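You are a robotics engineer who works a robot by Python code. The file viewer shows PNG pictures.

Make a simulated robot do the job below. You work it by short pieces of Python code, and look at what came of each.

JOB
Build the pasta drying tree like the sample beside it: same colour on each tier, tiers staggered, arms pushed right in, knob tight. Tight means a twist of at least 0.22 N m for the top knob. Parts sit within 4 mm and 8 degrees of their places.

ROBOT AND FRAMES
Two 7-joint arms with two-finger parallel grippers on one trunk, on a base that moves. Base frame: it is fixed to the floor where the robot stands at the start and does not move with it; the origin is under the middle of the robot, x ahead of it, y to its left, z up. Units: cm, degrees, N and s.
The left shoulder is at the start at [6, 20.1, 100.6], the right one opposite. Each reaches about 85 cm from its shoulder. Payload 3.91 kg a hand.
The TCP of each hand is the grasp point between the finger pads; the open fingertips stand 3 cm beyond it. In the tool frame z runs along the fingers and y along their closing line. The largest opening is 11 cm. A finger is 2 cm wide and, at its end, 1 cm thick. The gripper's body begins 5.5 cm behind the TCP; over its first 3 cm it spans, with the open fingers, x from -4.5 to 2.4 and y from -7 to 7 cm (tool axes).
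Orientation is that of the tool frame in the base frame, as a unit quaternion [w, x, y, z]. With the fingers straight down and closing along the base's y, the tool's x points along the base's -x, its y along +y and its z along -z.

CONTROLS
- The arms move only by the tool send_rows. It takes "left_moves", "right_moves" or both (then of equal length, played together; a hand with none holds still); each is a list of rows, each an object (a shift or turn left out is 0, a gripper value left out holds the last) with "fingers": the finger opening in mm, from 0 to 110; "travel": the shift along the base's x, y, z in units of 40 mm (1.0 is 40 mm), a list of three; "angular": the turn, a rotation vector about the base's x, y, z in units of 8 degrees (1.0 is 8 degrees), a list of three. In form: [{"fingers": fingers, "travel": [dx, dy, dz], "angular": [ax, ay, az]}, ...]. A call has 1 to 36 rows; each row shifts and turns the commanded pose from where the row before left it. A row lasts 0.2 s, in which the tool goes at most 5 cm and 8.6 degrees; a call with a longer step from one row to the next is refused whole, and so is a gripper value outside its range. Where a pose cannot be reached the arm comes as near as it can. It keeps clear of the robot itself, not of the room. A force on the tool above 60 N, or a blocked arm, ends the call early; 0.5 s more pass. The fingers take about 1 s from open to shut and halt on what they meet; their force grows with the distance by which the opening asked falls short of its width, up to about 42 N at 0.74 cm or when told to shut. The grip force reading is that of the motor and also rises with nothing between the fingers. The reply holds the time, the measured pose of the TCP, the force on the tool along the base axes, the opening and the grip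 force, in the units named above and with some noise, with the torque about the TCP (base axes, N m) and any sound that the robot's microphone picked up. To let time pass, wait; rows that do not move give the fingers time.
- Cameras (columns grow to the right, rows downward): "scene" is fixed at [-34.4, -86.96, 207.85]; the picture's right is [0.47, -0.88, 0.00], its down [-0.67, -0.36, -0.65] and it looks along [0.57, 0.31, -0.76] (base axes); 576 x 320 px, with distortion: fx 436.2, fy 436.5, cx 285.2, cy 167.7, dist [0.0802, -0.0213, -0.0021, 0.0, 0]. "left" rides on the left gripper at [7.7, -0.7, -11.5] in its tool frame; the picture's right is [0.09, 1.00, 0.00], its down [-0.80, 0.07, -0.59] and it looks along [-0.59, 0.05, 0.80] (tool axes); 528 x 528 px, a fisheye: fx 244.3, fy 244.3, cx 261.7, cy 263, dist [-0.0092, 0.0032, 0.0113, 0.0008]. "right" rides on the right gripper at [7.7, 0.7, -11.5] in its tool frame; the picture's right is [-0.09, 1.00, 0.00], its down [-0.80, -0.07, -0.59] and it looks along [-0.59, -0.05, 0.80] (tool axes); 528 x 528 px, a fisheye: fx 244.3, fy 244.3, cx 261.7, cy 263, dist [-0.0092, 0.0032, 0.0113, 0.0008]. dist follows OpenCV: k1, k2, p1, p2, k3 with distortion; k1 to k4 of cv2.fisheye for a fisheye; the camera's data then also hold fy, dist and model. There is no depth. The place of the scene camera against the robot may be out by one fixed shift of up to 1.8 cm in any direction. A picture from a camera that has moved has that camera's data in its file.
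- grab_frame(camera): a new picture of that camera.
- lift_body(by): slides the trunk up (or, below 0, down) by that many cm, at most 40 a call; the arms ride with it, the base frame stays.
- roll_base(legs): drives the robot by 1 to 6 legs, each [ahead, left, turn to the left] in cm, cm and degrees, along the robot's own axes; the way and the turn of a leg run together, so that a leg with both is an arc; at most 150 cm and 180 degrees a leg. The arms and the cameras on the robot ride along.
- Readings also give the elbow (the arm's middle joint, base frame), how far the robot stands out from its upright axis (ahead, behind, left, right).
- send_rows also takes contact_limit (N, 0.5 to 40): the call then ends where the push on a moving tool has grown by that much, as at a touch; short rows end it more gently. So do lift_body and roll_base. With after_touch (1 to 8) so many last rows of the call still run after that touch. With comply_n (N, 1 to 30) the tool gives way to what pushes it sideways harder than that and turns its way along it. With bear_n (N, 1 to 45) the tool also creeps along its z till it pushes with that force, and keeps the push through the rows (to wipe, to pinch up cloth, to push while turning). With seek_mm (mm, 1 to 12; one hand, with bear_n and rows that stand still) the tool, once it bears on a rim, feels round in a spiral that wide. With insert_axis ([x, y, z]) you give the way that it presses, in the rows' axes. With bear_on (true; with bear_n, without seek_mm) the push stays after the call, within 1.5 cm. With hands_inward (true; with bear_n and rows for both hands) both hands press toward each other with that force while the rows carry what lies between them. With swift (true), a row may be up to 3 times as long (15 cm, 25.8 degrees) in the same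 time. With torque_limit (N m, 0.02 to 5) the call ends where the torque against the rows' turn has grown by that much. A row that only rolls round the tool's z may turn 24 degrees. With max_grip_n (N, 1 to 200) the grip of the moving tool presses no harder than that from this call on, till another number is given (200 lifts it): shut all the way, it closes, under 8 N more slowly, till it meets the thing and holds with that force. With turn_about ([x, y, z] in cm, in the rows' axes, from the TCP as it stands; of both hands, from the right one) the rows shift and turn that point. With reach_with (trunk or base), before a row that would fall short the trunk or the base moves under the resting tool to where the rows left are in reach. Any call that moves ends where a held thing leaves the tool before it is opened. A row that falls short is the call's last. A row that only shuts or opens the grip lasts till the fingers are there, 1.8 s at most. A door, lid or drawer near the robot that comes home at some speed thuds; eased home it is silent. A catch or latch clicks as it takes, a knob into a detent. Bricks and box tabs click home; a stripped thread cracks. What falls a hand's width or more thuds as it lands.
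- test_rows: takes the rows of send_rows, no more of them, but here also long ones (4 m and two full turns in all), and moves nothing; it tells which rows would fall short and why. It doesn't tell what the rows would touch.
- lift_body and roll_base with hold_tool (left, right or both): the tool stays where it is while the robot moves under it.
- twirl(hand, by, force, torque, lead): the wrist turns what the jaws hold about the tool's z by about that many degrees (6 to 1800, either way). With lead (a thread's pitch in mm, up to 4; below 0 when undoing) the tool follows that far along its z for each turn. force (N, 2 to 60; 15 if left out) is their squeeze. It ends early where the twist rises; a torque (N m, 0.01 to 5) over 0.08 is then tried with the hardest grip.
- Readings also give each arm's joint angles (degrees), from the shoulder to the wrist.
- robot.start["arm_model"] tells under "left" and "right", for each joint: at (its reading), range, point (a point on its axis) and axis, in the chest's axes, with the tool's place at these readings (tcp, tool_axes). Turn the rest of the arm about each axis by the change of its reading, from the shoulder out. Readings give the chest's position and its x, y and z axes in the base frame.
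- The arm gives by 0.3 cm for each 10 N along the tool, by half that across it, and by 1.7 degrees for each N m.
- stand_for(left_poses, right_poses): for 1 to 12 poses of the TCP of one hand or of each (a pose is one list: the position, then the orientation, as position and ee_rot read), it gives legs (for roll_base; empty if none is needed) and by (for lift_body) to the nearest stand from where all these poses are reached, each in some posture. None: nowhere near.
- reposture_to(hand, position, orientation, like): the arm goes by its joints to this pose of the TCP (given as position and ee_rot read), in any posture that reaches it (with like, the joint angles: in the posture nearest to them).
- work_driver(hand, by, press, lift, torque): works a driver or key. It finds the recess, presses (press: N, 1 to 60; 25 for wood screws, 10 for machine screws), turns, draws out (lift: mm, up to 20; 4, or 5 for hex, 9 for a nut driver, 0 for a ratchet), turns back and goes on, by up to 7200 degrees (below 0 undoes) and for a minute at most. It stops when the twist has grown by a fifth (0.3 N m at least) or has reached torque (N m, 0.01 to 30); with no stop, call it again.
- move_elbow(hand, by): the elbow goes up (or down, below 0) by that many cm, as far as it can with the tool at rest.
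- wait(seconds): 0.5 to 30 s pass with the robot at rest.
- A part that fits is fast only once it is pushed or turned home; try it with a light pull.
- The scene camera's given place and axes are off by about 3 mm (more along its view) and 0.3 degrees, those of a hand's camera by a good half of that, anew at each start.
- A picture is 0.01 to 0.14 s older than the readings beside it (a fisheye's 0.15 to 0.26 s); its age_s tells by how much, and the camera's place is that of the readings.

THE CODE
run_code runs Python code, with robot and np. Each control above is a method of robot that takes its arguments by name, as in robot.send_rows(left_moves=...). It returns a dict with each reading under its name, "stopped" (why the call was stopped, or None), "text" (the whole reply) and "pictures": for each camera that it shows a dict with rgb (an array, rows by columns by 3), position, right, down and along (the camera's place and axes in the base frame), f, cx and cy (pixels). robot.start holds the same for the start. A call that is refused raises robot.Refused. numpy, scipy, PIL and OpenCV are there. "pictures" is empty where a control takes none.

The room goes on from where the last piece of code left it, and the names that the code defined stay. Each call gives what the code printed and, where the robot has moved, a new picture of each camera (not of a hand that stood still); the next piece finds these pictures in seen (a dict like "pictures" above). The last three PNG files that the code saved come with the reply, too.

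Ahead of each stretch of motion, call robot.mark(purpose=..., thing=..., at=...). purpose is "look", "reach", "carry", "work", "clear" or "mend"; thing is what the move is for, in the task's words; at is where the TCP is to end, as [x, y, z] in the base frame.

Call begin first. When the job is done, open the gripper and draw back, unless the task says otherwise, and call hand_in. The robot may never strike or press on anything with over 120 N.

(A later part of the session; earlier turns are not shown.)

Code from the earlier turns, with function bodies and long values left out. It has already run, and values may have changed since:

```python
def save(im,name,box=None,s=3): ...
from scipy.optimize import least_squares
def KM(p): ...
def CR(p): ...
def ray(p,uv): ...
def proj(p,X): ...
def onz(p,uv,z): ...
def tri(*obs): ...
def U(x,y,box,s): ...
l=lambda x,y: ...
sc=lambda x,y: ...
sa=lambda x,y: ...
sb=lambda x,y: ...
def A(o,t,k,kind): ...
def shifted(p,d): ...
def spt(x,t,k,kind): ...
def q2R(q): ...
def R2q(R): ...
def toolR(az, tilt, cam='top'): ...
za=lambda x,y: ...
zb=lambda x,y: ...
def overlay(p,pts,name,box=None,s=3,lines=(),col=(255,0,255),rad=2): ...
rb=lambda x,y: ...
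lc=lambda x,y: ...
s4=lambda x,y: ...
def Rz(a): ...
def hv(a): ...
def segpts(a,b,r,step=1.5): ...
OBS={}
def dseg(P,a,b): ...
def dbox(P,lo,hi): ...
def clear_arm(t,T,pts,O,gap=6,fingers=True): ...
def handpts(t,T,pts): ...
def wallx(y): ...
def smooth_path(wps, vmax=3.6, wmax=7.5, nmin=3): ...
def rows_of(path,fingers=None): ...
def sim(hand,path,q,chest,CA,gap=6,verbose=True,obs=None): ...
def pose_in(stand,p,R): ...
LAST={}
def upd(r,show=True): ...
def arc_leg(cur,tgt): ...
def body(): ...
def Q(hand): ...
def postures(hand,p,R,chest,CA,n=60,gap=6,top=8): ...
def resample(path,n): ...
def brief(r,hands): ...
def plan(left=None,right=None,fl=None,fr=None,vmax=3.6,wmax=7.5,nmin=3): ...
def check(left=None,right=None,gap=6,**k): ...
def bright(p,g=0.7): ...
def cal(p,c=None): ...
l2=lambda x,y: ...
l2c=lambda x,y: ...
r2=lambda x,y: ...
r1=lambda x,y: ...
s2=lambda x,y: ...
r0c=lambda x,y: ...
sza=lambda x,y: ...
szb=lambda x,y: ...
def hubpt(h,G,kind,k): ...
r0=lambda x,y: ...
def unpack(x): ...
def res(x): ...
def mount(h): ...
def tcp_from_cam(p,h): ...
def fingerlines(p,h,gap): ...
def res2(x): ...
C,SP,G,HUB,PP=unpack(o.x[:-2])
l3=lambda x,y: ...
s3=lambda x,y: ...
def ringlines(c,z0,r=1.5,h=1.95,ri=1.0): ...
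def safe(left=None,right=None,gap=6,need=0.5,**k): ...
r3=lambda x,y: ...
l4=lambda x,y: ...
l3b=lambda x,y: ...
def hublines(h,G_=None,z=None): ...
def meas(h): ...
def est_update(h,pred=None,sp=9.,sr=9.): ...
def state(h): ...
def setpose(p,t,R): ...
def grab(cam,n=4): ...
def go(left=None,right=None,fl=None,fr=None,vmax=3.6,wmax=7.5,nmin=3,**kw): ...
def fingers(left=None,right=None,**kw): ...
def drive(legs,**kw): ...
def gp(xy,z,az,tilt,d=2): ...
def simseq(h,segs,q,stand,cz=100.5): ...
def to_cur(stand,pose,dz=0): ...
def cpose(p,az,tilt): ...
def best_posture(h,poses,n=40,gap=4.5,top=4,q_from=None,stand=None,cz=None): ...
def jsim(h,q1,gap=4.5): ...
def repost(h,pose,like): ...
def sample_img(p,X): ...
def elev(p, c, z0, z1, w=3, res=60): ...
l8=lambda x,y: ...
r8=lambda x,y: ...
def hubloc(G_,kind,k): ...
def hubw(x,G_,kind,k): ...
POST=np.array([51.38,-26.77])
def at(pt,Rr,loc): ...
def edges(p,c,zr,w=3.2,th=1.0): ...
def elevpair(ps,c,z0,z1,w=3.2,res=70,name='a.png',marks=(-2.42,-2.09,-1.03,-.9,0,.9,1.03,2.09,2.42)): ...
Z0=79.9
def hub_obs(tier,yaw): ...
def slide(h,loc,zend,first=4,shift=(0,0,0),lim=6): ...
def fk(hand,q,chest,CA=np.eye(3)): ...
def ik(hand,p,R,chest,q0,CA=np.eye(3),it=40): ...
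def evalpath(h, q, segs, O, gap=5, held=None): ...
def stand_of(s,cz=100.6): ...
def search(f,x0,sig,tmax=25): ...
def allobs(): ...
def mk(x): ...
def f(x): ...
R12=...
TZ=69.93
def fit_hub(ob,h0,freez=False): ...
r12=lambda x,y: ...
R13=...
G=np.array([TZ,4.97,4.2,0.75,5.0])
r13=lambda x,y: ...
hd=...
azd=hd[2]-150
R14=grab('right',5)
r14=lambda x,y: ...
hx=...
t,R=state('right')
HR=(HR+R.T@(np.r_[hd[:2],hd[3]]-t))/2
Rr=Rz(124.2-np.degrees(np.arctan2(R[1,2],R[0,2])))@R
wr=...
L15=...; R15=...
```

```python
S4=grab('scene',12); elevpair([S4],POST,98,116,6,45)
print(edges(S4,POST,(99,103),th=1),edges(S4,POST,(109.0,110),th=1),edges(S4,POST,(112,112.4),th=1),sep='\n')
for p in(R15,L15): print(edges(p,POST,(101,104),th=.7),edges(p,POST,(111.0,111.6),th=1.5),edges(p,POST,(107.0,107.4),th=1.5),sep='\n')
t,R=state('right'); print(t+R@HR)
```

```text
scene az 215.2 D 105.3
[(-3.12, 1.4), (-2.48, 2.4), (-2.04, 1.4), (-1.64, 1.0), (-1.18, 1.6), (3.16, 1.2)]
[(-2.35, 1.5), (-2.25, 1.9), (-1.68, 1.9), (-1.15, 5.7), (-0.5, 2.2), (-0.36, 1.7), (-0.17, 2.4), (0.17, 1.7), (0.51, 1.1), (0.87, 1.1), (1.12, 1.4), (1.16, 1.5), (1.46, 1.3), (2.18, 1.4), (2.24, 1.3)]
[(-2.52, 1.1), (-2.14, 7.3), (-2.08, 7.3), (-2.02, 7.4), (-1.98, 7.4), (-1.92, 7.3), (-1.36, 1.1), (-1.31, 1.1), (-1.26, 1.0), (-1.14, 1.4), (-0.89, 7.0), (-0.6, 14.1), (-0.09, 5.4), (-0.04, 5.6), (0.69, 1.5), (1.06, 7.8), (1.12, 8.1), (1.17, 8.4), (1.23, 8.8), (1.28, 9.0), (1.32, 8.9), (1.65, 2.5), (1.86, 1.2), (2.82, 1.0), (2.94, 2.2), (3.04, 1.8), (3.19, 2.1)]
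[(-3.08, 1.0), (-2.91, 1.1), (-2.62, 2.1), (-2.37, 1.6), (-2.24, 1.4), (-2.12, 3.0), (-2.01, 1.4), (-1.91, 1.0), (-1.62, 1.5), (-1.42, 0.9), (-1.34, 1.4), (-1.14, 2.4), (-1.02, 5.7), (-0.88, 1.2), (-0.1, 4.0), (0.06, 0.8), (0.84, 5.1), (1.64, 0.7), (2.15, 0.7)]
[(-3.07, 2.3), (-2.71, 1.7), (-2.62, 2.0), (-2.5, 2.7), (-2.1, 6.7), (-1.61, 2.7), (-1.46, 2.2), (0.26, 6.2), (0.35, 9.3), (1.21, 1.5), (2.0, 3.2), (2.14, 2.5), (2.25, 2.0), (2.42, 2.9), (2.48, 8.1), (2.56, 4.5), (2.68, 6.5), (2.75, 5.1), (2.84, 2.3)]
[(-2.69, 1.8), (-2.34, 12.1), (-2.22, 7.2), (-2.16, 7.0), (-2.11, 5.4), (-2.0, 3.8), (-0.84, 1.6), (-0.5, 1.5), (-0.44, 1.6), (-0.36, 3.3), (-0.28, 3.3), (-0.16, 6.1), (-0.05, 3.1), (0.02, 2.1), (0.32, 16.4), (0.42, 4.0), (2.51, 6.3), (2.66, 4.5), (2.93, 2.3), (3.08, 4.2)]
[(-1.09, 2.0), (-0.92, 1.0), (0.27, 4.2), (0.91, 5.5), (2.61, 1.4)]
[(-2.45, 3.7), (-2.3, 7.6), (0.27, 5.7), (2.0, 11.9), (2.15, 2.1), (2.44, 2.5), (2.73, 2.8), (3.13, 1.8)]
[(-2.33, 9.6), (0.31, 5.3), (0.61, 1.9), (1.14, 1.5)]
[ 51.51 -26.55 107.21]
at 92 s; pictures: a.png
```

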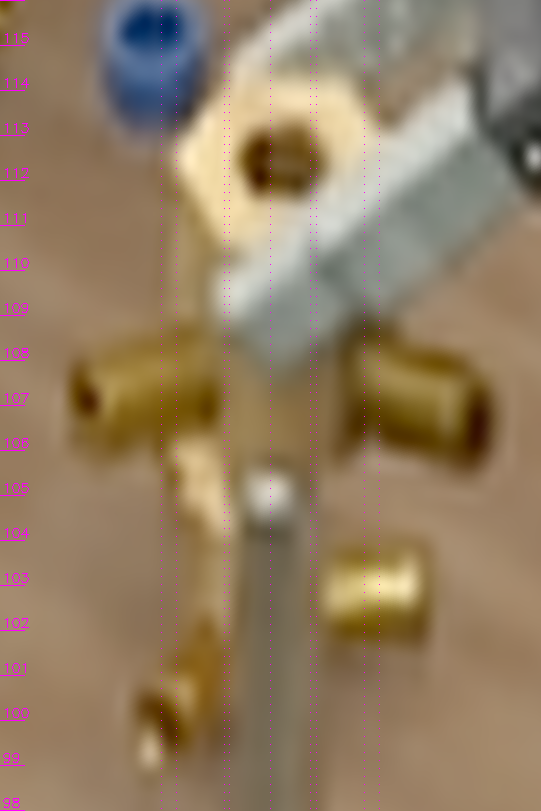

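```python
rr=slide('right',HR,Z0+7,first=5.5,shift=(-0.44,0.05,0))
```

```text
t94.8 r p[ 52.12 -27.86 107.35] F[-0.4  0.7 -0.8] T[-0.02 -0.01  0.03] gap 4.17 gf 24 q[ 12  54  66  75 -14  81 -74] el[ 42 -65 118] |  chest z 100.67
   > right joints allow a turn about the tool's z of: [280.0, -130.0]
   err right [ 0.12 -0.08  0.08] [ 0.03 -0.08  0.01]
t101.8 r p[ 52.13 -27.97  92.52] F[ 0.4  0.7 -0.4] T[ 0.02 -0.01 -0.04] gap 4.17 gf 23 q[ 18  65  59  86 -22  67 -82] el[ 44 -67 111] |  chest z 100.78
   > right joints allow a turn about the tool's z of: [300.0, -110.0]
   > stopped in row 19 (right hand): the force on the tool changed by as much as was asked; the commanded pose now lies on the row's line, as far along as the tool got
   at right [ 52.11 -27.94  92.5 ] short [-0.05  0.01 -0.34]
bottom at [ 51.19 -26.55  86.94] expected 86.9
at 102 s; pictures: scene, right
```

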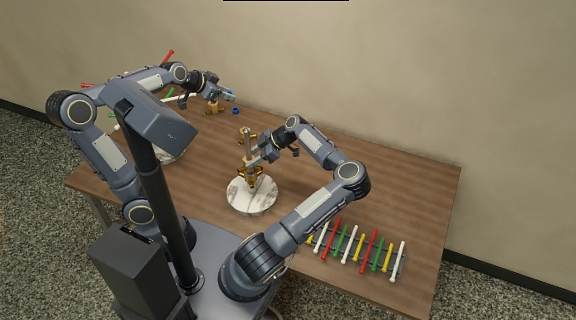

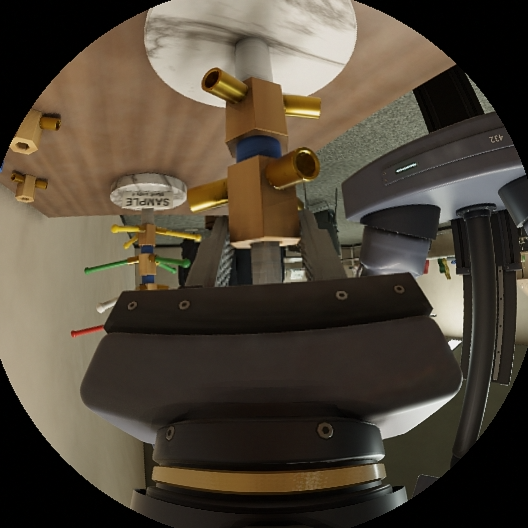

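```python
R16=grab('right',5)
POST=np.array([51.28,-26.65]); OBS['post']=segpts([*POST,70],[*POST,106],1.2); OBS['hubs']=np.vstack([hub_obs(0,214.2),hub_obs(1,274.2)])
t,R=state('right')
robot.mark(purpose='clear',thing='second hub',at=(t-hv(124)*6).round(1).tolist())
rr=fingers(right=62)
wr=[(t-hv(124)*7+[0,0,1.5],R),(np.array([55,-42,110.]),toolR(48,48,'under'))]
Rl=toolR(-71,48,'under'); RLocL=np.array([1.42,0,2.9])
wl=[at([*POST+[1.5,2.5],109.3],Rl,RLocL),at([*POST,109],Rl,RLocL),at([*POST,107.3],Rl,RLocL)]
if safe(wl,wr,gap=6.2,need=0.3):
    robot.mark(purpose='carry',thing='second spacer ring',at=at([*POST,92],Rl,RLocL)[0].round(1).tolist())
    rr=go(wl,wr)
    R17=grab('right',5); L17=grab('left',5); elevpair([L17,R17],POST,101,112,4,75,marks=(-1.55,0,1.55))
    for p in(L17,R17): print(edges(p,POST,(102,104),th=1.5),edges(p,POST,(107.4,107.7),th=3),sep='\n')
```

```text
t102.7 r p[ 52.14 -28.02  92.51] F[ 0.7 -0.5 -0.1] T[ 0.01 -0.02  0.02] gap 6.20 gf 0 q[ 18  65  59  86 -22  67 -82] el[ 44 -67 111] |  chest z 100.79
   > left_mean force: [0.08, 0.07, 0.02]
   > right_mean force: [0.33, 0.44, -0.24]
   > right joints allow a turn about the tool's z of: [300.0, -110.0]
left 15 rows ikerr 0.0 margin 45 {'sample': (8.8, 'cam', 0), 'post': (2.3, 'fing', 15)} q [-49.   6. -40. 107.  33.  54. -80.] el [ 17.  -4. 133.]
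right 15 rows ikerr 0.0 margin 41 {'post': (1.7, 'body', 0), 'hubs': (0.5, 'fing', 0)} q [ 49.   8.  68. 109.  -0.  33. -37.] el [ 18. -68. 131.]
t106.6 l p[ 50.83 -25.54 110.35] F[ 0.6  0.6 -0.5] T[-0.01 -0.02  0.01] gap 3.02 gf 24 q[-48   6 -38 107  33  54 -80] el[ 17  -3 133] | r p[ 54.9  -41.91 110.23] F[-0.4  0.5 -0.2] T[-0.01  0.04  0.03] gap 6.20 gf 0 q[ 47   8  66 109   2  34 -38] el[ 18 -68 131] |  chest z 100.78
   > left joints allow a turn about the tool's z of: [90.0, -280.0]
   > right joints allow a turn about the tool's z of: [220.0, -190.0]
   err left [-0.06 -0.06  0.05] [-0.02  0.18  0.24]
   err right [-0.08  0.04  0.17] [ 0.28 -0.11  0.23]
left az 111.4 D 14.9
right az 256.8 D 25.9
[(-1.0, 1.6), (-0.94, 1.5), (-0.8, 1.7), (0.26, 5.2), (0.96, 7.8)]
[(-1.48, 13.2), (-1.42, 12.0), (1.6, 6.3), (1.65, 6.1)]
[(-3.05, 3.3), (-2.94, 3.6), (-2.72, 2.5), (-2.59, 2.3), (-2.28, 3.3), (-1.8, 4.6), (-1.58, 3.3), (-1.3, 2.0), (-1.14, 2.2), (-1.02, 3.7), (-0.87, 11.9), (-0.7, 2.5), (-0.13, 7.3), (0.04, 1.6), (0.91, 5.3), (1.07, 2.5)]
[(-3.11, 5.6), (-2.93, 15.0), (-2.8, 4.8), (-2.24, 6.3), (-2.03, 10.4), (-1.21, 3.9), (-1.11, 5.1), (-0.93, 3.3), (1.6, 15.7), (1.78, 3.0)]
at 107 s; pictures: scene, right, left, a.png
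```

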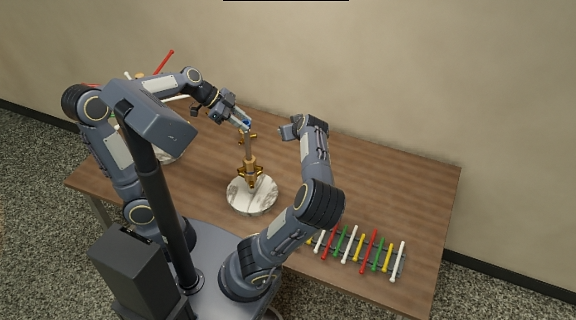

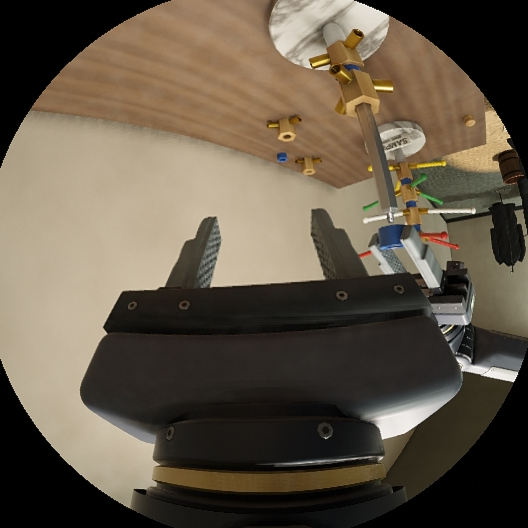

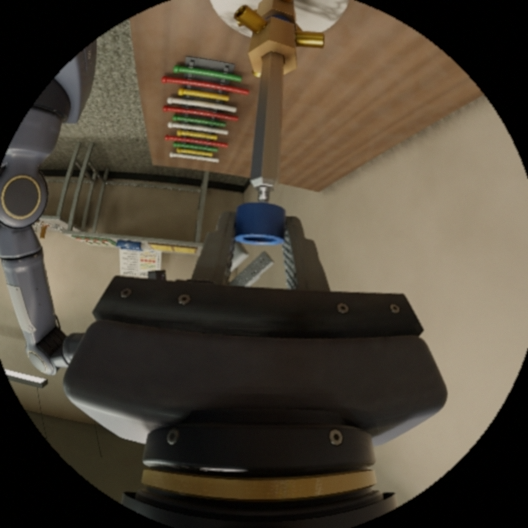

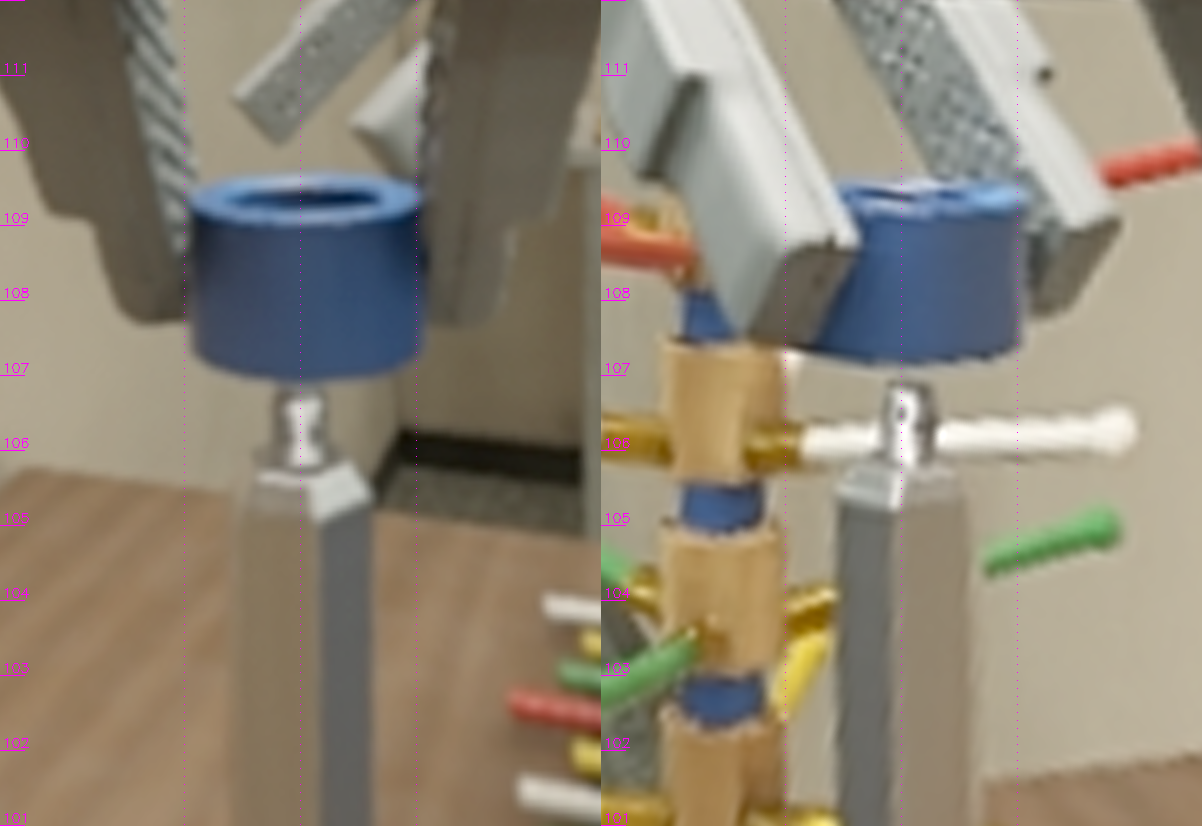

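```python
rr=slide('left',RLocL,Z0+12,shift=(0.03,0.1,0))
t,R=state('left'); B=body(); O_=np.vstack([OBS['sample'],OBS['hubs'],OBS['post']])
azc=HUB['c'][2]-150; tc=42
def mk(x): return [(t-hv(-71)*5.5+[0,0,1],R),(x[:3],toolR(x[3],45,'under')),gp(HUB['c'][:2]-hv(azc)[:2]*3.5,TZ+7.5,azc,tc)]
def mk2(x): return [gp(HUB['c'][:2]-hv(azc)[:2]*1,TZ+11,azc,tc),(x[4:7],toolR(x[7],tc,'under')),gp(POST+[3,2],114.5,-54,tc),gp(POST,114,-55.8,tc)]
def f(x):
    return evalpath('left',Q('left'),[(mk(x)[:1],B,False),(mk(x)[1:],B,True),([gp(HUB['c'],TZ+4.1,azc,tc)],B,True),(mk2(x),B,True),([gp(POST,98,-55.8,tc)],B,False)],O_,6.4)
xs=search(f,[64,-16,95,-25,66,-16,108,-10],[3,3,4,15,3,3,4,15],30)
```

```text
t108.6 l p[ 50.62 -25.52 108.05] F[ 0.5 -1.3  1.3] T[-0.01 -0.01 -0.03] gap 3.02 gf 24 q[-46   7 -38 110  36  51 -85] el[ 17  -4 133] |  chest z 100.78
   > left joints allow a turn about the tool's z of: [90.0, -280.0]
   > stopped in row 8 (left hand): the force on the tool changed by as much as was asked; the commanded pose now lies on the row's line, as far along as the tool got
   at left [ 50.7  -25.46 108.06] short [ 0.17  0.   -1.72]
691 tries cost 50.6 [ 57.6  -2.6 114.6  15.6  80.3 -13.   91.7  17.2] {'n': 59, 'mg': 30, 'jump': 12, 'cl': 3.0, 'q': array([ 33,  14,  51, 122,  -5,  23, -41])}
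at 109 s; pictures: scene, left
```

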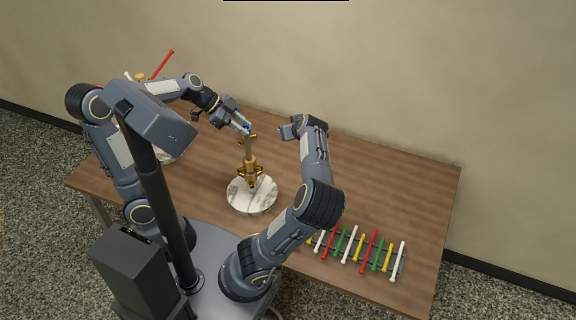

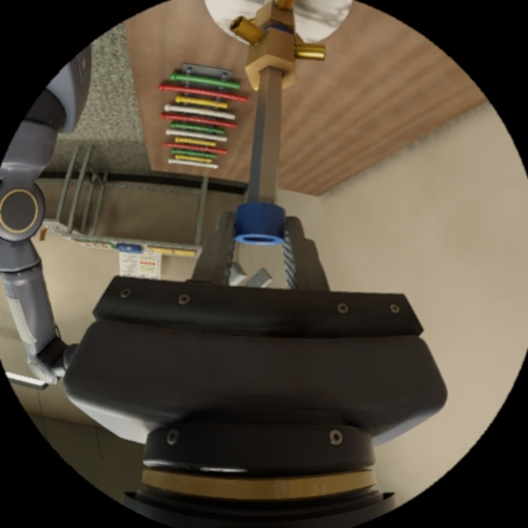

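```python
R18=grab('right',5); L18=grab('left',5); elevpair([L18,R18],POST,101,110,4,75,marks=(-1.55,0,1.55))
for p in(L18,R18): print(edges(p,POST,(102,104),th=1.5),edges(p,POST,(105.2,105.5),th=3),sep='\n')
print(robot.wait(seconds=0.5)['left_mean force'] if 0 else '')
```

```text
left az 111.7 D 15.0
right az 256.8 D 25.9
[(-0.63, 4.1), (0.43, 5.9), (1.1, 4.1), (1.24, 2.9), (1.37, 1.6)]
[(-2.31, 3.2), (-2.24, 5.3), (-2.18, 6.1), (-2.12, 5.1), (-2.06, 3.1), (-1.38, 7.8), (-1.34, 8.2), (1.71, 5.5), (1.76, 5.8), (1.81, 4.1)]
[(-2.99, 5.1), (-2.74, 4.9), (-2.6, 2.1), (-2.17, 3.3), (-1.78, 4.5), (-1.6, 2.0), (-1.44, 2.2), (-1.29, 1.7), (-1.14, 1.8), (-0.98, 3.6), (-0.8, 13.3), (-0.64, 2.6), (-0.07, 7.0), (0.97, 5.7), (1.09, 3.5)]
[(-3.05, 3.8), (-2.91, 21.4), (-2.78, 5.8), (-2.26, 8.7), (-1.93, 6.4), (-1.36, 6.9), (-1.24, 6.6), (-0.99, 6.3), (-0.76, 3.2), (1.64, 17.1)]
at 109 s; pictures: a.png
```

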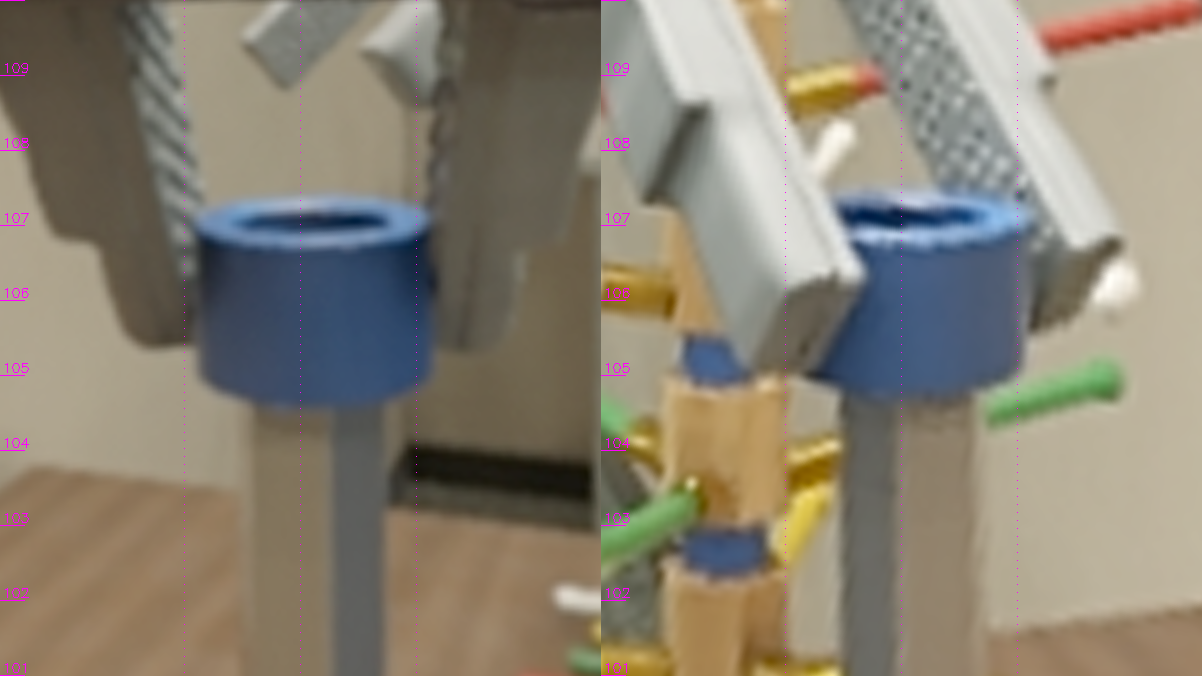

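```python
rr=slide('left',RLocL,Z0+12,first=3,shift=(0.02,-0.07,0),lim=7)
```

```text
t110.6 l p[ 50.71 -25.53 105.02] F[-0.1  0.2  1. ] T[ 0.04 -0.03  0.  ] gap 3.02 gf 24 q[-43  10 -38 113  41  48 -92] el[ 19  -5 133] |  chest z 100.78
   > left joints allow a turn about the tool's z of: [80.0, -280.0]
   err left [ 0.05  0.01 -0.01] [ 0.04 -0.01 -0.02]
t115.9 l p[ 50.8  -25.55  94.87] F[ 0.6  2.5 -0.2] T[0.07 0.01 0.02] gap 3.02 gf 25 q[ -30   22  -33  121   63   43 -122] el[ 26  -8 132] |  chest z 100.77
   > left joints allow a turn about the tool's z of: [50.0, -300.0]
   > stopped in row 14 (left hand): the force on the tool changed by as much as was asked; the commanded pose now lies on the row's line, as far along as the tool got
   at left [ 50.88 -25.55  94.88] short [-0.13  0.02 -0.29]
bottom at [ 51.27 -26.69  91.89] expected 91.9
at 116 s; pictures: scene, left
```

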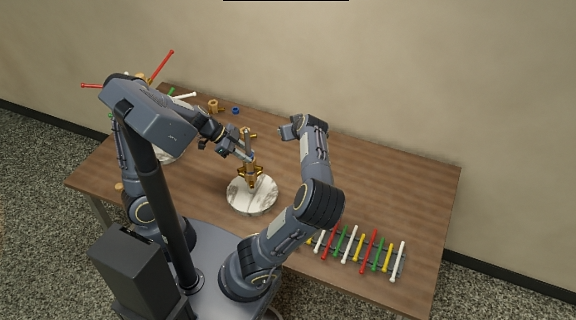

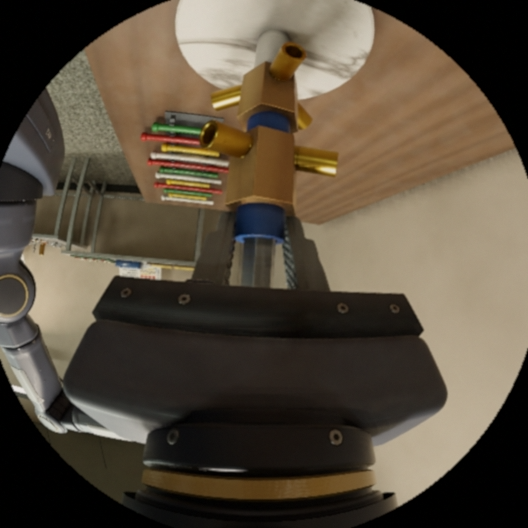

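```python
L18=grab('left',4)
t,R=state('left'); B=body(); O_=np.vstack([OBS['sample'],OBS['hubs'],OBS['post']])
def mk(x): return [(t-hv(-71)*5.5+[0,0,1],R),(x[:3],toolR(x[3],45,'under')),gp(HUB['c'][:2]-hv(azc)[:2]*3.5,TZ+7.5,azc,tc)]
def mk2(x): return [gp(HUB['c'][:2]-hv(azc)[:2]*1,TZ+11,azc,tc),(x[4:7],toolR(x[7],tc,'under')),gp(POST+[3,2],114.5,azp,tc),gp(POST,114,azp,tc)]
def f(x):
    return evalpath('left',Q('left'),[(mk(x)[:1],B,False),(mk(x)[1:],B,True),([gp(HUB['c'],TZ+4.1,azc,tc)],B,True),(mk2(x),B,True),([gp(POST,98,azp,tc)],B,False)],O_,6.4)
azc,azp,tc=31,-55.8,42; xs1=search(f,[66,-14,95,-15,72,-12,100,10],[3,3,4,15,3,3,4,15],25)
azc,azp,tc=-29,4.2,42; xs2=search(f,[64,-16,92,-45,68,-14,100,-10],[3,3,4,15,3,3,4,15],25)
```

```text
569 tries cost 54.3 [ 54.4   2.3 114.7   4.3  71.4 -14.1  97.9   8. ] {'n': 57, 'mg': 29, 'jump': 16, 'cl': 3.0, 'q': array([ 26,  13,  43, 122,   2,  23, -47])}
738 tries cost 49.0 [ 68.5 -14.7  88.1 -33.3  75.3 -16.5  82.   -4.4] {'n': 47, 'mg': 27, 'jump': 9, 'cl': 1.4, 'q': array([-46,  16,  -5, 125, 106, -42, -83])}
at 116 s; pictures: none, as the robot has not moved
```

```python
cur=tuple(LAST['robot x, y, heading'])
azc,azp,tc=31,-55.8,42
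for x in([66,-14,95,-15,72,-12,100,10],[68,-12,100,0,70,-14,104,5],[62,-10,104,-10,70,-14,104,5]):
    x=np.array(x,float)
    simseq('left',[('out',mk(x)[:1]),('to c',mk(x)[1:]),('c',[gp(HUB['c'],TZ+4.1,azc,tc)]),('back',mk2(x)),('slide',[gp(POST,98,azp,tc)])],Q('left'),cur,100.77)
azc,azp,tc=-29,4.2,42; x=np.array([68.5,-14.7,88.1,-33.3,75.3,-16.5,82.,-4.4])
simseq('left',[('out',mk(x)[:1]),('to c',mk(x)[1:]),('c',[gp(HUB['c'],TZ+4.1,azc,tc)]),('back',mk2(x)),('slide',[gp(POST,98,azp,tc)])],Q('left'),cur,100.77)
azc,azp,tc=31,-55.8,42
qc=best_posture('left',[gp(HUB['c'][:2]-hv(azc)[:2]*3.5,TZ+12,azc,tc),gp(HUB['c'],TZ+4.1,azc,tc)],n=25)
```

```text
out 4 e0.0 mg (30, 4) jump 3 {'sample': (3.0, 'fore'), 'post': (0.8, 'fing'), 'hubs': (0.9, 'fing')} [ -27   17  -38  122   55   48 -122]
   to c 16 e0.0 mg (23, 5) jump 21 {'sample': (2.8, 'fore'), 'post': (-1.6, 'fore'), 'hubs': (3.0, 'fing')} [-33  71 -49  86 141  -7 -94]
   c 4 e0.0 mg (23, 5) jump 3 {'sample': (13.4, 'body'), 'post': (-1.6, 'fore'), 'hubs': (4.4, 'fore')} [-26  76 -46  77 141  -8 -95]
   back 19 e0.2 mg (2, 7) jump 37 {'sample': (9.7, 'body'), 'post': (-0.6, 'fore'), 'hubs': (4.8, 'fore')} [  42   50  115  101  118  -79 -167]
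   slide 7 e0.0 mg (5, 7) jump 5 {'sample': (4.0, 'up'), 'post': (0.6, 'body'), 'hubs': (4.8, 'fing')} [  51   62  101  122  101  -63 -162]
   out 4 e0.0 mg (30, 4) jump 3 {'sample': (3.0, 'fore'), 'post': (0.8, 'fing'), 'hubs': (0.9, 'fing')} [ -27   17  -38  122   55   48 -122]
   to c 18 e0.0 mg (30, 4) jump 11 {'sample': (3.0, 'fore'), 'post': (-4.8, 'fore'), 'hubs': (2.8, 'cam')} [-42  85 -69  86  75  15 -12]
   c 4 e0.0 mg (28, 2) jump 3 {'sample': (13.4, 'body'), 'post': (-4.8, 'fore'), 'hubs': (2.1, 'fore')} [-35  90 -70  77  75  16  -9]
   back 20 e0.0 mg (26, 1) jump 8 {'sample': (10.0, 'body'), 'post': (-4.8, 'fore'), 'hubs': (2.1, 'fore')} [-103   20  -98  101   37   60  -64]
   slide 7 e0.0 mg (26, 1) jump 10 {'sample': (10.8, 'cam'), 'post': (0.6, 'body'), 'hubs': (4.8, 'fing')} [-70  20 -66 122  57  37 -95]
   out 4 e0.0 mg (30, 4) jump 3 {'sample': (3.0, 'fore'), 'post': (0.8, 'fing'), 'hubs': (0.9, 'fing')} [ -27   17  -38  122   55   48 -122]
   to c 18 e0.0 mg (30, 4) jump 12 {'sample': (3.0, 'fore'), 'post': (-4.6, 'fore'), 'hubs': (2.9, 'cam')} [-41  84 -67  86  72  14 -10]
   c 4 e0.0 mg (29, 2) jump 3 {'sample': (13.4, 'body'), 'post': (-4.7, 'fore'), 'hubs': (2.4, 'fore')} [-34  89 -68  77  72  15  -8]
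   back 20 e0.0 mg (24, 1) jump 8 {'sample': (10.0, 'body'), 'post': (-4.6, 'fore'), 'hubs': (2.4, 'fore')} [-105   16  -97  101   32   58  -60]
   slide 7 e0.0 mg (24, 1) jump 10 {'sample': (10.8, 'cam'), 'post': (0.6, 'body'), 'hubs': (4.8, 'fing')} [-68  19 -63 122  55  35 -93]
   out 4 e0.0 mg (30, 4) jump 3 {'sample': (3.0, 'fore'), 'post': (0.8, 'fing'), 'hubs': (0.9, 'fing')} [ -27   17  -38  122   55   48 -122]
   to c 12 e0.0 mg (30, 4) jump 6 {'sample': (1.1, 'fore'), 'post': (2.1, 'fing'), 'hubs': (2.4, 'fing')} [  -3   58  -34   83   87   35 -115]
   c 4 e0.0 mg (53, 2) jump 3 {'sample': (1.1, 'fore'), 'post': (13.2, 'up'), 'hubs': (16.8, 'body')} [  -2   65  -33   75   88   34 -112]
   back 20 e0.0 mg (35, 5) jump 9 {'sample': (1.1, 'fore'), 'post': (1.4, 'cam'), 'hubs': (3.3, 'cam')} [ -48    6    0  104  129  -64 -114]
   slide 7 e0.0 mg (27, 4) jump 7 {'sample': (20.8, 'body'), 'post': (0.6, 'body'), 'hubs': (4.8, 'fing')} [-46  17  -5 125 107 -43 -83]
  s39 [-17  54 -18  88  97 -28 -73] -> [-12  67 -20  78  92 -23 -67] mg 51 (3.2, 'cam') jump 4
  s38 [-12  53 -11  88  93 -32 -72] -> [ -7  66 -13  78  87 -28 -67] mg 52 (3.2, 'cam') jump 4
  s38 [ -6  53  -2  88  88 -38 -72] -> [ -2  65  -4  78  82 -33 -68] mg 53 (3.2, 'cam') jump 4
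  s37 [-24  57 -29  88 108 -21 -77] -> [-19  70 -32  78 105 -16 -70] mg 48 (2.7, 'fore') jump 5
at 116 s; pictures: none, as the robot has not moved
```

```python
azc,azp,tc=-29,4.2,44
wl=[(t-hv(-71)*4.5+[1,0,1],R),(np.array([66,-15,89.]),toolR(-38,45,'under')),gp(HUB['c'][:2]-hv(azc)[:2]*3.5,TZ+7.5,azc,tc)]
robot.mark(purpose='clear',thing='second spacer ring',at=wl[0][0].round(1).tolist())
rr=fingers(left=62)
ok=safe(wl,gap=6.2,need=0.3)
paths,_=plan(wl); q=Q('left')
for pp,Rr in paths['left']:
    q,e=ik('left',pp,Rr,*B[:1],q,B[1]); t_,T_,pts,ax=fk('left',q,*B); d=dseg(OBS['sample'][:,:3],pts[3],pts[5]); i=d.argmin(); print(round(d[i]-.9,1),OBS['sample'][i,:3].round(),pts[3].round(),clear_arm(t_,T_,pts,OBS['hubs'],6.2),end=';')
```

```text
t116.7 l p[ 50.69 -25.58  94.87] F[ 0.7 -0.4 -0.2] T[ 0.01 -0.01 -0.01] gap 6.22 gf 0 q[ -30   22  -32  121   63   42 -122] el[ 26  -8 132] |  chest z 100.77
   > left_mean force: [0.3, 0.88, 0.37]
   > right_mean force: [0.03, -0.34, -0.24]
   > left joints allow a turn about the tool's z of: [50.0, -300.0]
left 13 rows ikerr 0.0 margin 31 {'sample': (0.6, 'fore', 13), 'post': (1.0, 'body', 0), 'hubs': (1.4, 'fing', 4), 'table': (8.8, '', 13)} q [  -2.   57.  -33.   84.   90.   36. -120.] el [ 43.  -7. 118.]
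12.8 [ 47.   2. 105.] [ 26.  -8. 132.] (1.5, 'fing');12.0 [ 47.   2. 105.] [ 26.  -8. 132.] (1.6, 'fing');10.1 [ 47.   2. 105.] [ 25.  -7. 132.] (1.8, 'fing');8.4 [ 47.   2. 105.] [ 26.  -7. 132.] (1.8, 'fing');7.7 [ 47.   2. 105.] [ 28.  -7. 131.] (1.4, 'fing');7.7 [ 47.   2. 105.] [ 30.  -8. 131.] (1.5, 'fing');8.1 [ 47.   2. 105.] [ 32.  -9. 129.] (4.1, 'fing');8.6 [ 47.   2. 105.] [ 34.  -9. 128.] (6.8, 'body');8.5 [ 47.   2. 105.] [ 36.  -9. 127.] (7.6, 'body');7.8 [ 47.   2. 105.] [ 38.  -9. 125.] (9.6, 'body');7.1 [ 47.   2. 105.] [ 40.  -8. 123.] (12.1, 'body');6.5 [ 47.   2. 105.] [ 42.  -8. 120.] (14.5, 'body');6.2 [ 47.   2. 105.] [ 43.  -7. 119.] (16.2, 'body');6.1 [ 47.   2. 105.] [ 43.  -7. 118.] (16.8, 'body');
at 117 s; pictures: scene, left
```

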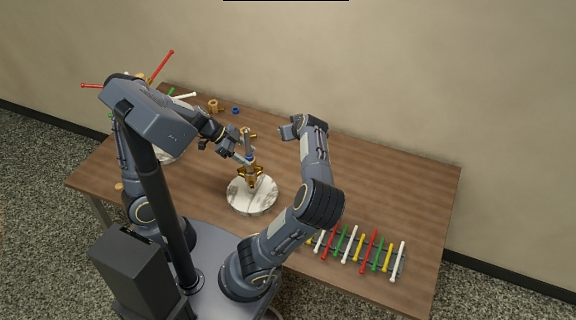

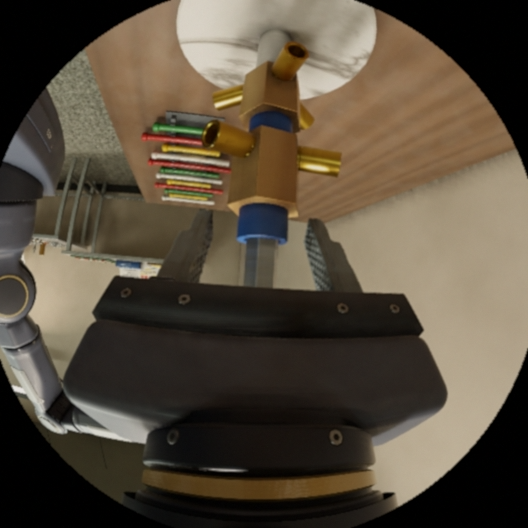

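```python
azc,tc=-27,41
wl=[(t-hv(-71)*5+[1,0,1.5],R),(np.array([67,-16,90.]),toolR(-34,43,'under')),gp(HUB['c'][:2]-hv(azc)[:2]*3+[0,-0.5],TZ+7.8,azc,tc)]
if safe(wl,gap=6.2,need=0.8):
    robot.mark(purpose='reach',thing='third hub',at=gp(HUB['c'],74,azc,tc)[0].round(1).tolist())
    rr=go(wl,fl=66,vmax=3)
    L19=grab('left',4); overlay(cal(bright(L19)),[],'a.png',(185,120,345,230),8,hublines(HUB['c']))
```

```text
left 13 rows ikerr 0.0 margin 31 {'sample': (1.8, 'fore', 13), 'post': (1.0, 'body', 0), 'hubs': (1.5, 'fing', 0), 'table': (10.0, '', 13)} q [  -5.   58.  -34.   83.   86.   33. -112.] el [ 43.  -9. 119.]
t120.2 l p[73.32 -6.69 79.04] F[-0.3  0.4 -0.6] T[-0.02  0.    0.01] gap 6.63 gf 0 q[  -4   57  -33   84   85   32 -112] el[ 43  -8 119] |  chest z 100.76
   > left joints allow a turn about the tool's z of: [60.0, -280.0]
   err left [-0.02 -0.15 -0.16] [ 0.04  0.11 -0.05]
at 120 s; pictures: scene, left, a.png
```

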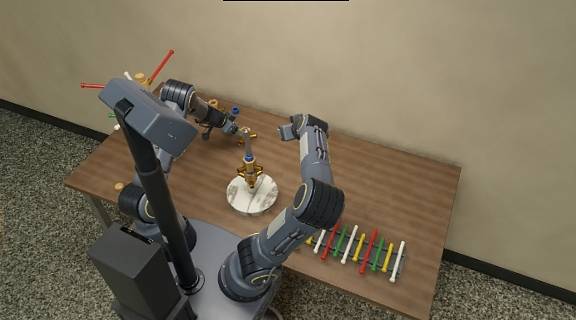

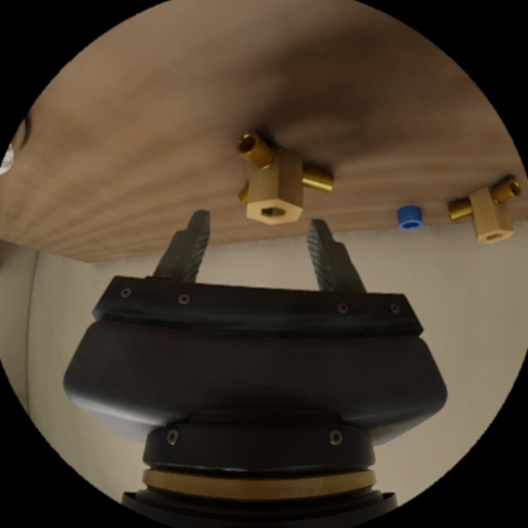

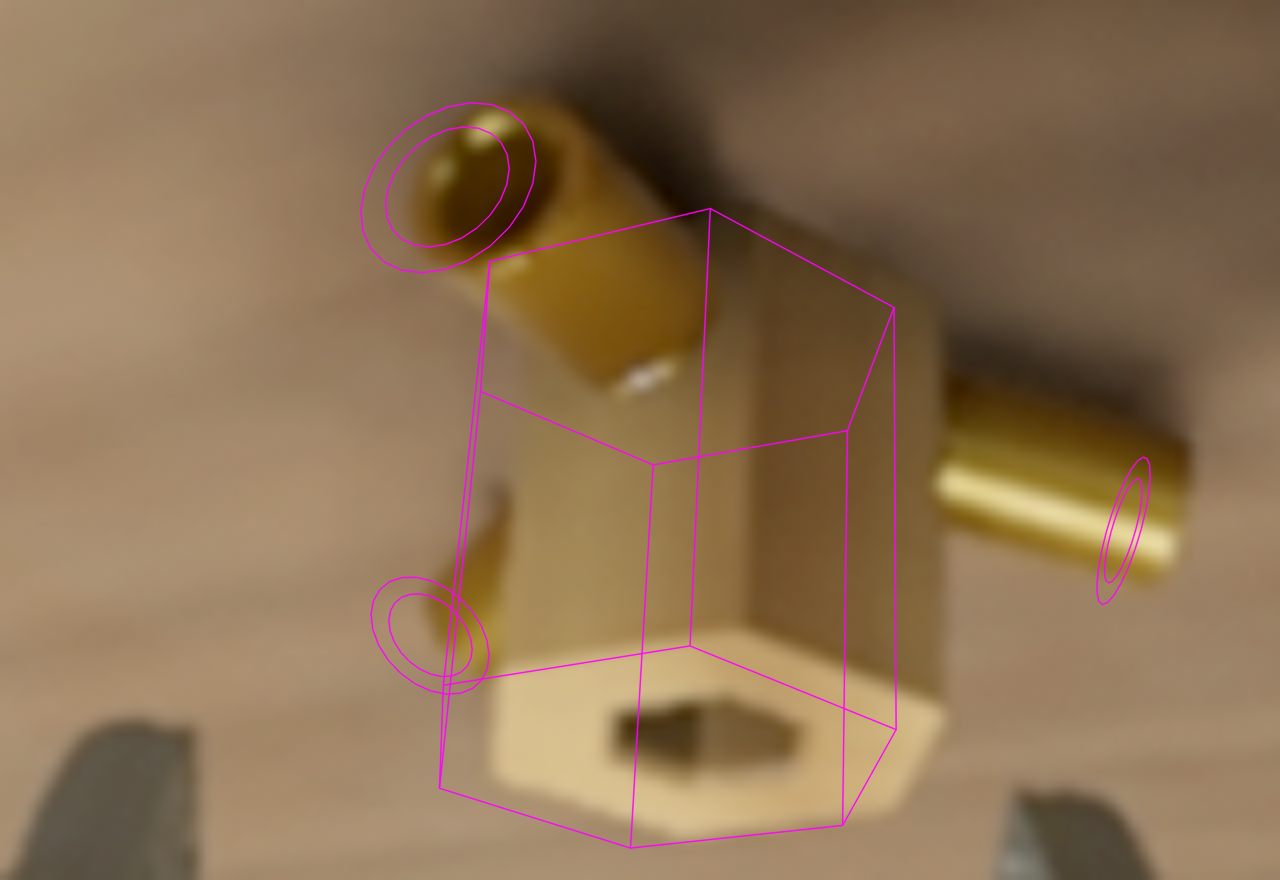

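```python
l19=lambda x,y:(L19,U(x,y,(185,120),8))
hc=fit_hub([('m',0,l19(491,178)),('m',2,l19(1175,512)),('vt',-1,l19(741,628)),('vt',0,l19(494,667)),('vt',-2,l19(946,712)),('vt',-3,l19(896,810)),('vt',1,l19(492,776)),('vt',2,l19(682,835)),('vb',-1,l19(758,203)),('top',0,l19(707,737))],HUB['c'],True)
HUB['c']=hc[:3]; azc=hc[2]-210
wl=[gp(hc[:2]-hv(azc)[:2]*0.6,hc[3]+5.3,azc,tc),gp(hc[:2],hc[3]+4.15,azc,tc)]
if safe(wl,gap=6.6,need=0.3):
    rr=go(wl,vmax=1.8); rr=fingers(left=0,max_grip_n=25)
    L20=grab('left',5); overlay(cal(bright(L20)),[],'a.png',(185,135,355,265),8,hublines(hc[:3],z=hc[3]))
```

```text
fit [ 77.41  -7.49 182.8   69.72] res [ 0.12 -0.27 -0.63  0.18 -0.09  0.06  0.26  0.48  0.05 -0.12 -0.15 -0.14  0.19 -0.09  0.27 -0.13 -0.45 -0.76  0.26  0.74]
left 4 rows ikerr 0.0 margin 53 {'sample': (1.9, 'fore', 0), 'post': (13.4, 'up', 4), 'table': (6.1, '', 4)} q [  -2.   65.  -32.   74.   85.   32. -110.] el [ 45.  -9. 114.]
t121.7 l p[76.2  -6.73 75.42] F[-0.5  0.4 -0.1] T[-0.01 -0.02  0.01] gap 6.63 gf 0 q[  -2   65  -33   74   85   32 -109] el[ 45  -9 114] |  chest z 100.73
   > left joints allow a turn about the tool's z of: [60.0, -280.0]
   err left [ 0.02  0.16 -0.01] [0.02 0.19 0.25]
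t123.0 l p[76.35 -6.51 75.46] F[-0.2  0.1 -0.6] T[ 0.04 -0.02  0.01] gap 4.16 gf 23 q[  -2   65  -32   75   86   32 -110] el[ 45  -9 115] |  chest z 100.72
   > left_mean force: [0.05, -0.01, -0.04]
   > right_mean force: [0.06, -0.26, 0.15]
   > left joints allow a turn about the tool's z of: [60.0, -280.0]
at 123 s; pictures: scene, left, a.png
```

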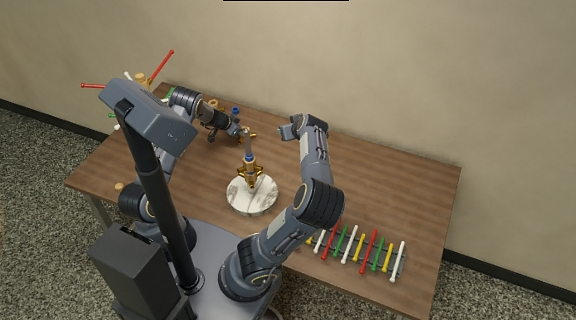

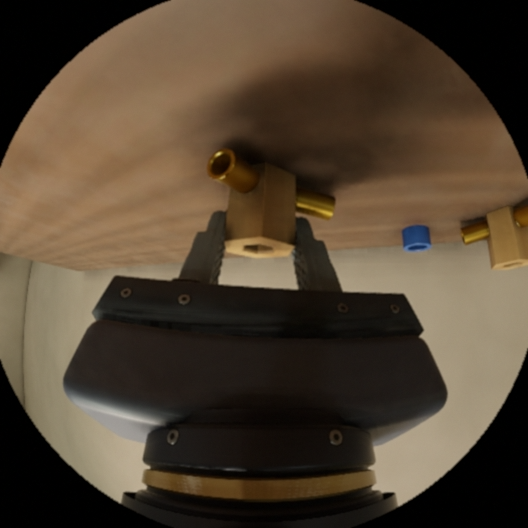

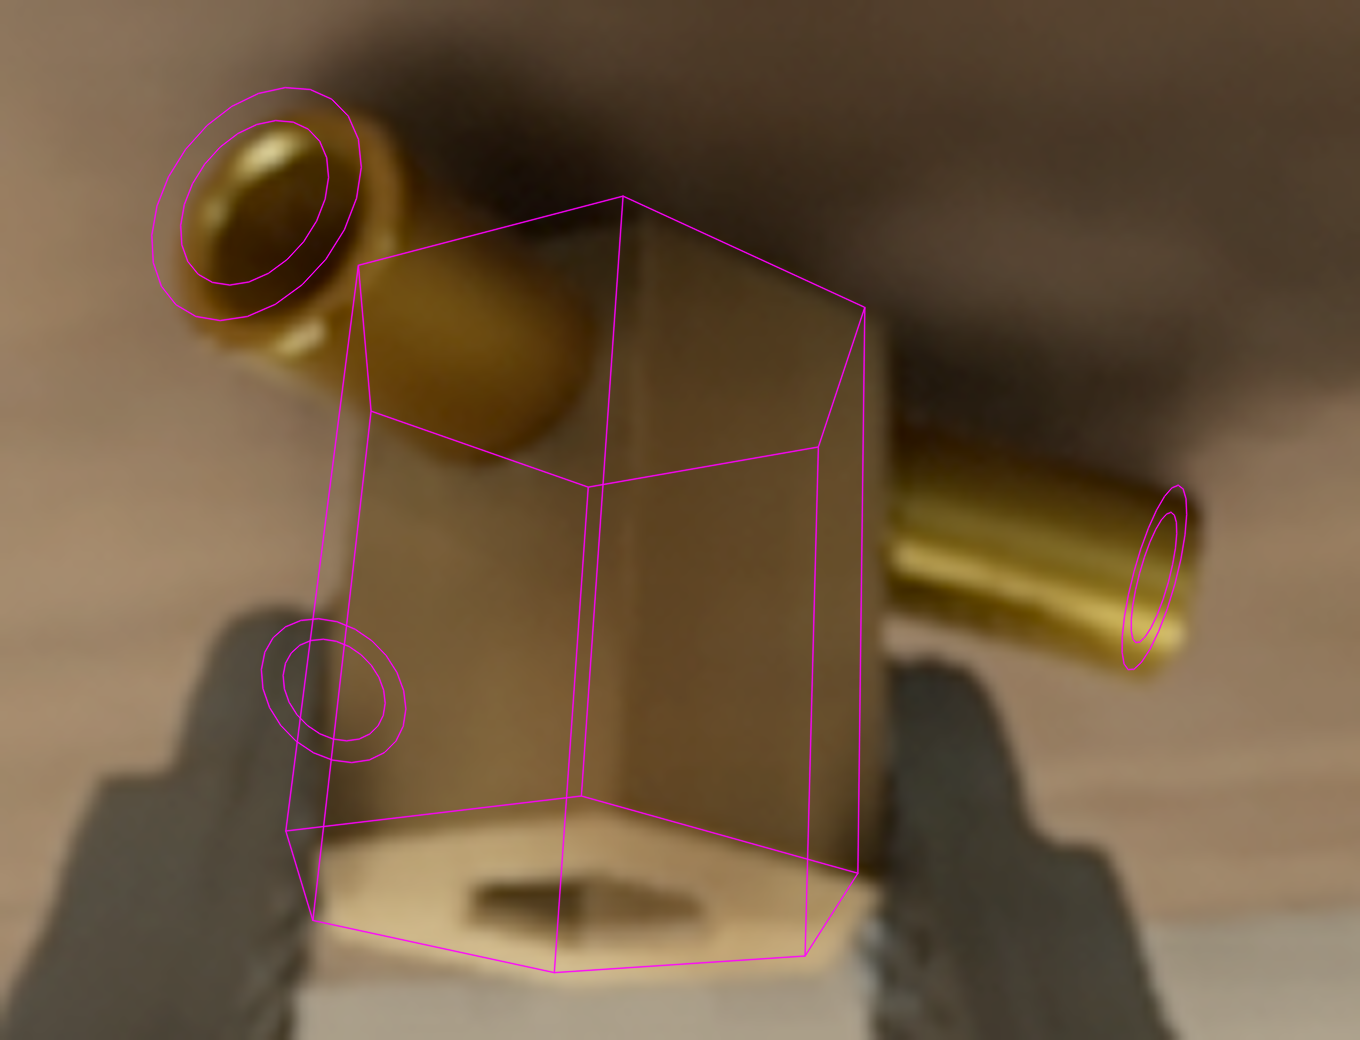

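```python
l20=lambda x,y:(L20,U(x,y,(185,135),8))
hx=fit_hub([('m',0,l20(291,228)),('m',2,l20(1172,588)),('vt',-1,l20(618,810)),('vt',0,l20(316,850)),('vt',-2,l20(882,886)),('vt',-3,l20(826,970)),('vt',2,l20(572,988)),('vb',-1,l20(643,220)),('top',0,l20(588,912))],hc[:3],True)
t,R=state('left'); HL=R.T@(np.r_[hx[:2],hx[3]]-t); azt=np.degrees(np.arctan2(R[1,2],R[0,2])); print(HL,'rel yaw',hx[2]-azt); HL[1]=0
Rl=Rz(4.2-azt)@R; B=body(); O_=allobs()
def mk(x): return [(t+[0,-0.5,3],R),(x[:3],toolR(x[3],tc,'under')),(x[4:7],toolR(x[7],tc,'under')),at([*POST+[1,2],110.5],Rl,HL),at([*POST,110],Rl,HL),at([*POST,107.2],Rl,HL)]
def f(x): return evalpath('left',Q('left'),[(mk(x)[:4],B,True),(mk(x)[4:]+[at([*POST,94],Rl,HL)],B,False)],O_,4.2,held=(HL*0.6,4.5))
xs=search(f,[74,-12,92,-20,62,-18,110,-5],[3,3,4,10,3,3,4,10],20)
```

```text
fit [ 77.69  -7.39 182.7   69.76] res [-0.37 -0.32 -0.4   0.85 -0.75  0.53  0.14 -0.4  -0.11  0.39 -0.08 -0.19  0.53 -0.49  0.77 -0.23  0.43 -0.02]
[2.5  0.03 5.29] rel yaw 209.75299263787778
927 tries cost 35.4 [ 77.5 -15.6  85.1 -14.9  51.  -23.5 121.5   7.9] {'n': 28, 'mg': 21, 'jump': 9, 'cl': np.float64(2.3), 'q': array([-104,   62,  -92,  125,   57,   30,  -17])}
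at 123 s; pictures: none, as the robot has not moved
```

```python
for x in([77,-14,85,-12,60,-21,113,0],[75,-14,88,-10,62,-22,110,5],[75,-15,84,-4,63,-20,108,4],[73,-12,92,-20,62,-19,110,-10]):
    x=np.array(x,float); print(f(x)); simseq('left',[('up',mk(x)[:4]),('on',mk(x)[4:]),('slide',[at([*POST,94],Rl,HL)])],Q('left'),cur,100.72)
```

```text
(np.float64(42.51525685075354), {'n': 26, 'mg': 21, 'jump': 10, 'cl': np.float64(1.3), 'q': array([-104,   62,  -92,  125,   56,   30,  -16])})
   up 18 e0.0 mg (24, 1) jump 10 {'sample': (2.4, 'fore'), 'post': (4.6, 'cam'), 'hubs': (8.7, 'cam')} [-105   58 -113  103   39   58   -9]
   on 4 e0.0 mg (22, 1) jump 2 {'sample': (23.1, 'body'), 'post': (3.3, 'fing'), 'hubs': (17.9, 'fing')} [-107   61 -110  108   41   54   -8]
   slide 6 e0.0 mg (22, 1) jump 6 {'sample': (20.8, 'body'), 'post': (0.7, 'body'), 'hubs': (4.9, 'fing')} [-103   62  -92  125   56   30  -16]
(np.float64(44.87725363551005), {'n': 26, 'mg': 21, 'jump': 11, 'cl': np.float64(1.1), 'q': array([-104,   62,  -92,  125,   56,   30,  -16])})
   up 18 e0.0 mg (24, 1) jump 11 {'sample': (2.4, 'fore'), 'post': (2.1, 'cam'), 'hubs': (8.5, 'cam')} [-105   58 -113  103   39   58   -9]
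   on 4 e0.0 mg (22, 1) jump 2 {'sample': (23.1, 'body'), 'post': (3.3, 'fing'), 'hubs': (17.9, 'fing')} [-107   61 -110  108   41   54   -8]
   slide 6 e0.0 mg (22, 1) jump 6 {'sample': (20.8, 'body'), 'post': (0.7, 'body'), 'hubs': (4.9, 'fing')} [-103   62  -92  125   56   30  -16]
(np.float64(48.27035872035251), {'n': 26, 'mg': 21, 'jump': 14, 'cl': np.float64(1.0), 'q': array([-104,   63,  -93,  125,   57,   31,  -17])})
   up 18 e0.0 mg (24, 1) jump 14 {'sample': (2.4, 'fore'), 'post': (2.7, 'cam'), 'hubs': (5.7, 'cam')} [-105   59 -114  103   40   58  -10]
   on 4 e0.0 mg (22, 1) jump 2 {'sample': (23.1, 'body'), 'post': (3.3, 'fing'), 'hubs': (17.9, 'fing')} [-107   62 -111  108   42   55   -8]
   slide 6 e0.0 mg (22, 1) jump 6 {'sample': (20.8, 'body'), 'post': (0.7, 'body'), 'hubs': (4.9, 'fing')} [-103   63  -92  125   58   31  -17]
(np.float64(42.452444041540986), {'n': 25, 'mg': 20, 'jump': 9, 'cl': np.float64(1.3), 'q': array([-104,   60,  -91,  125,   53,   28,  -14])})
   up 17 e0.0 mg (23, 1) jump 9 {'sample': (1.9, 'fore'), 'post': (5.5, 'fing'), 'hubs': (12.8, 'body')} [-106   56 -112  103   37   57   -7]
   on 4 e0.0 mg (21, 1) jump 2 {'sample': (23.1, 'body'), 'post': (3.3, 'fing'), 'hubs': (17.9, 'fing')} [-108   60 -109  108   39   53   -6]
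   slide 6 e0.0 mg (21, 1) jump 6 {'sample': (20.8, 'body'), 'post': (0.7, 'body'), 'hubs': (4.9, 'fing')} [-103   60  -91  125   53   28  -13]
at 123 s; pictures: none, as the robot has not moved
```

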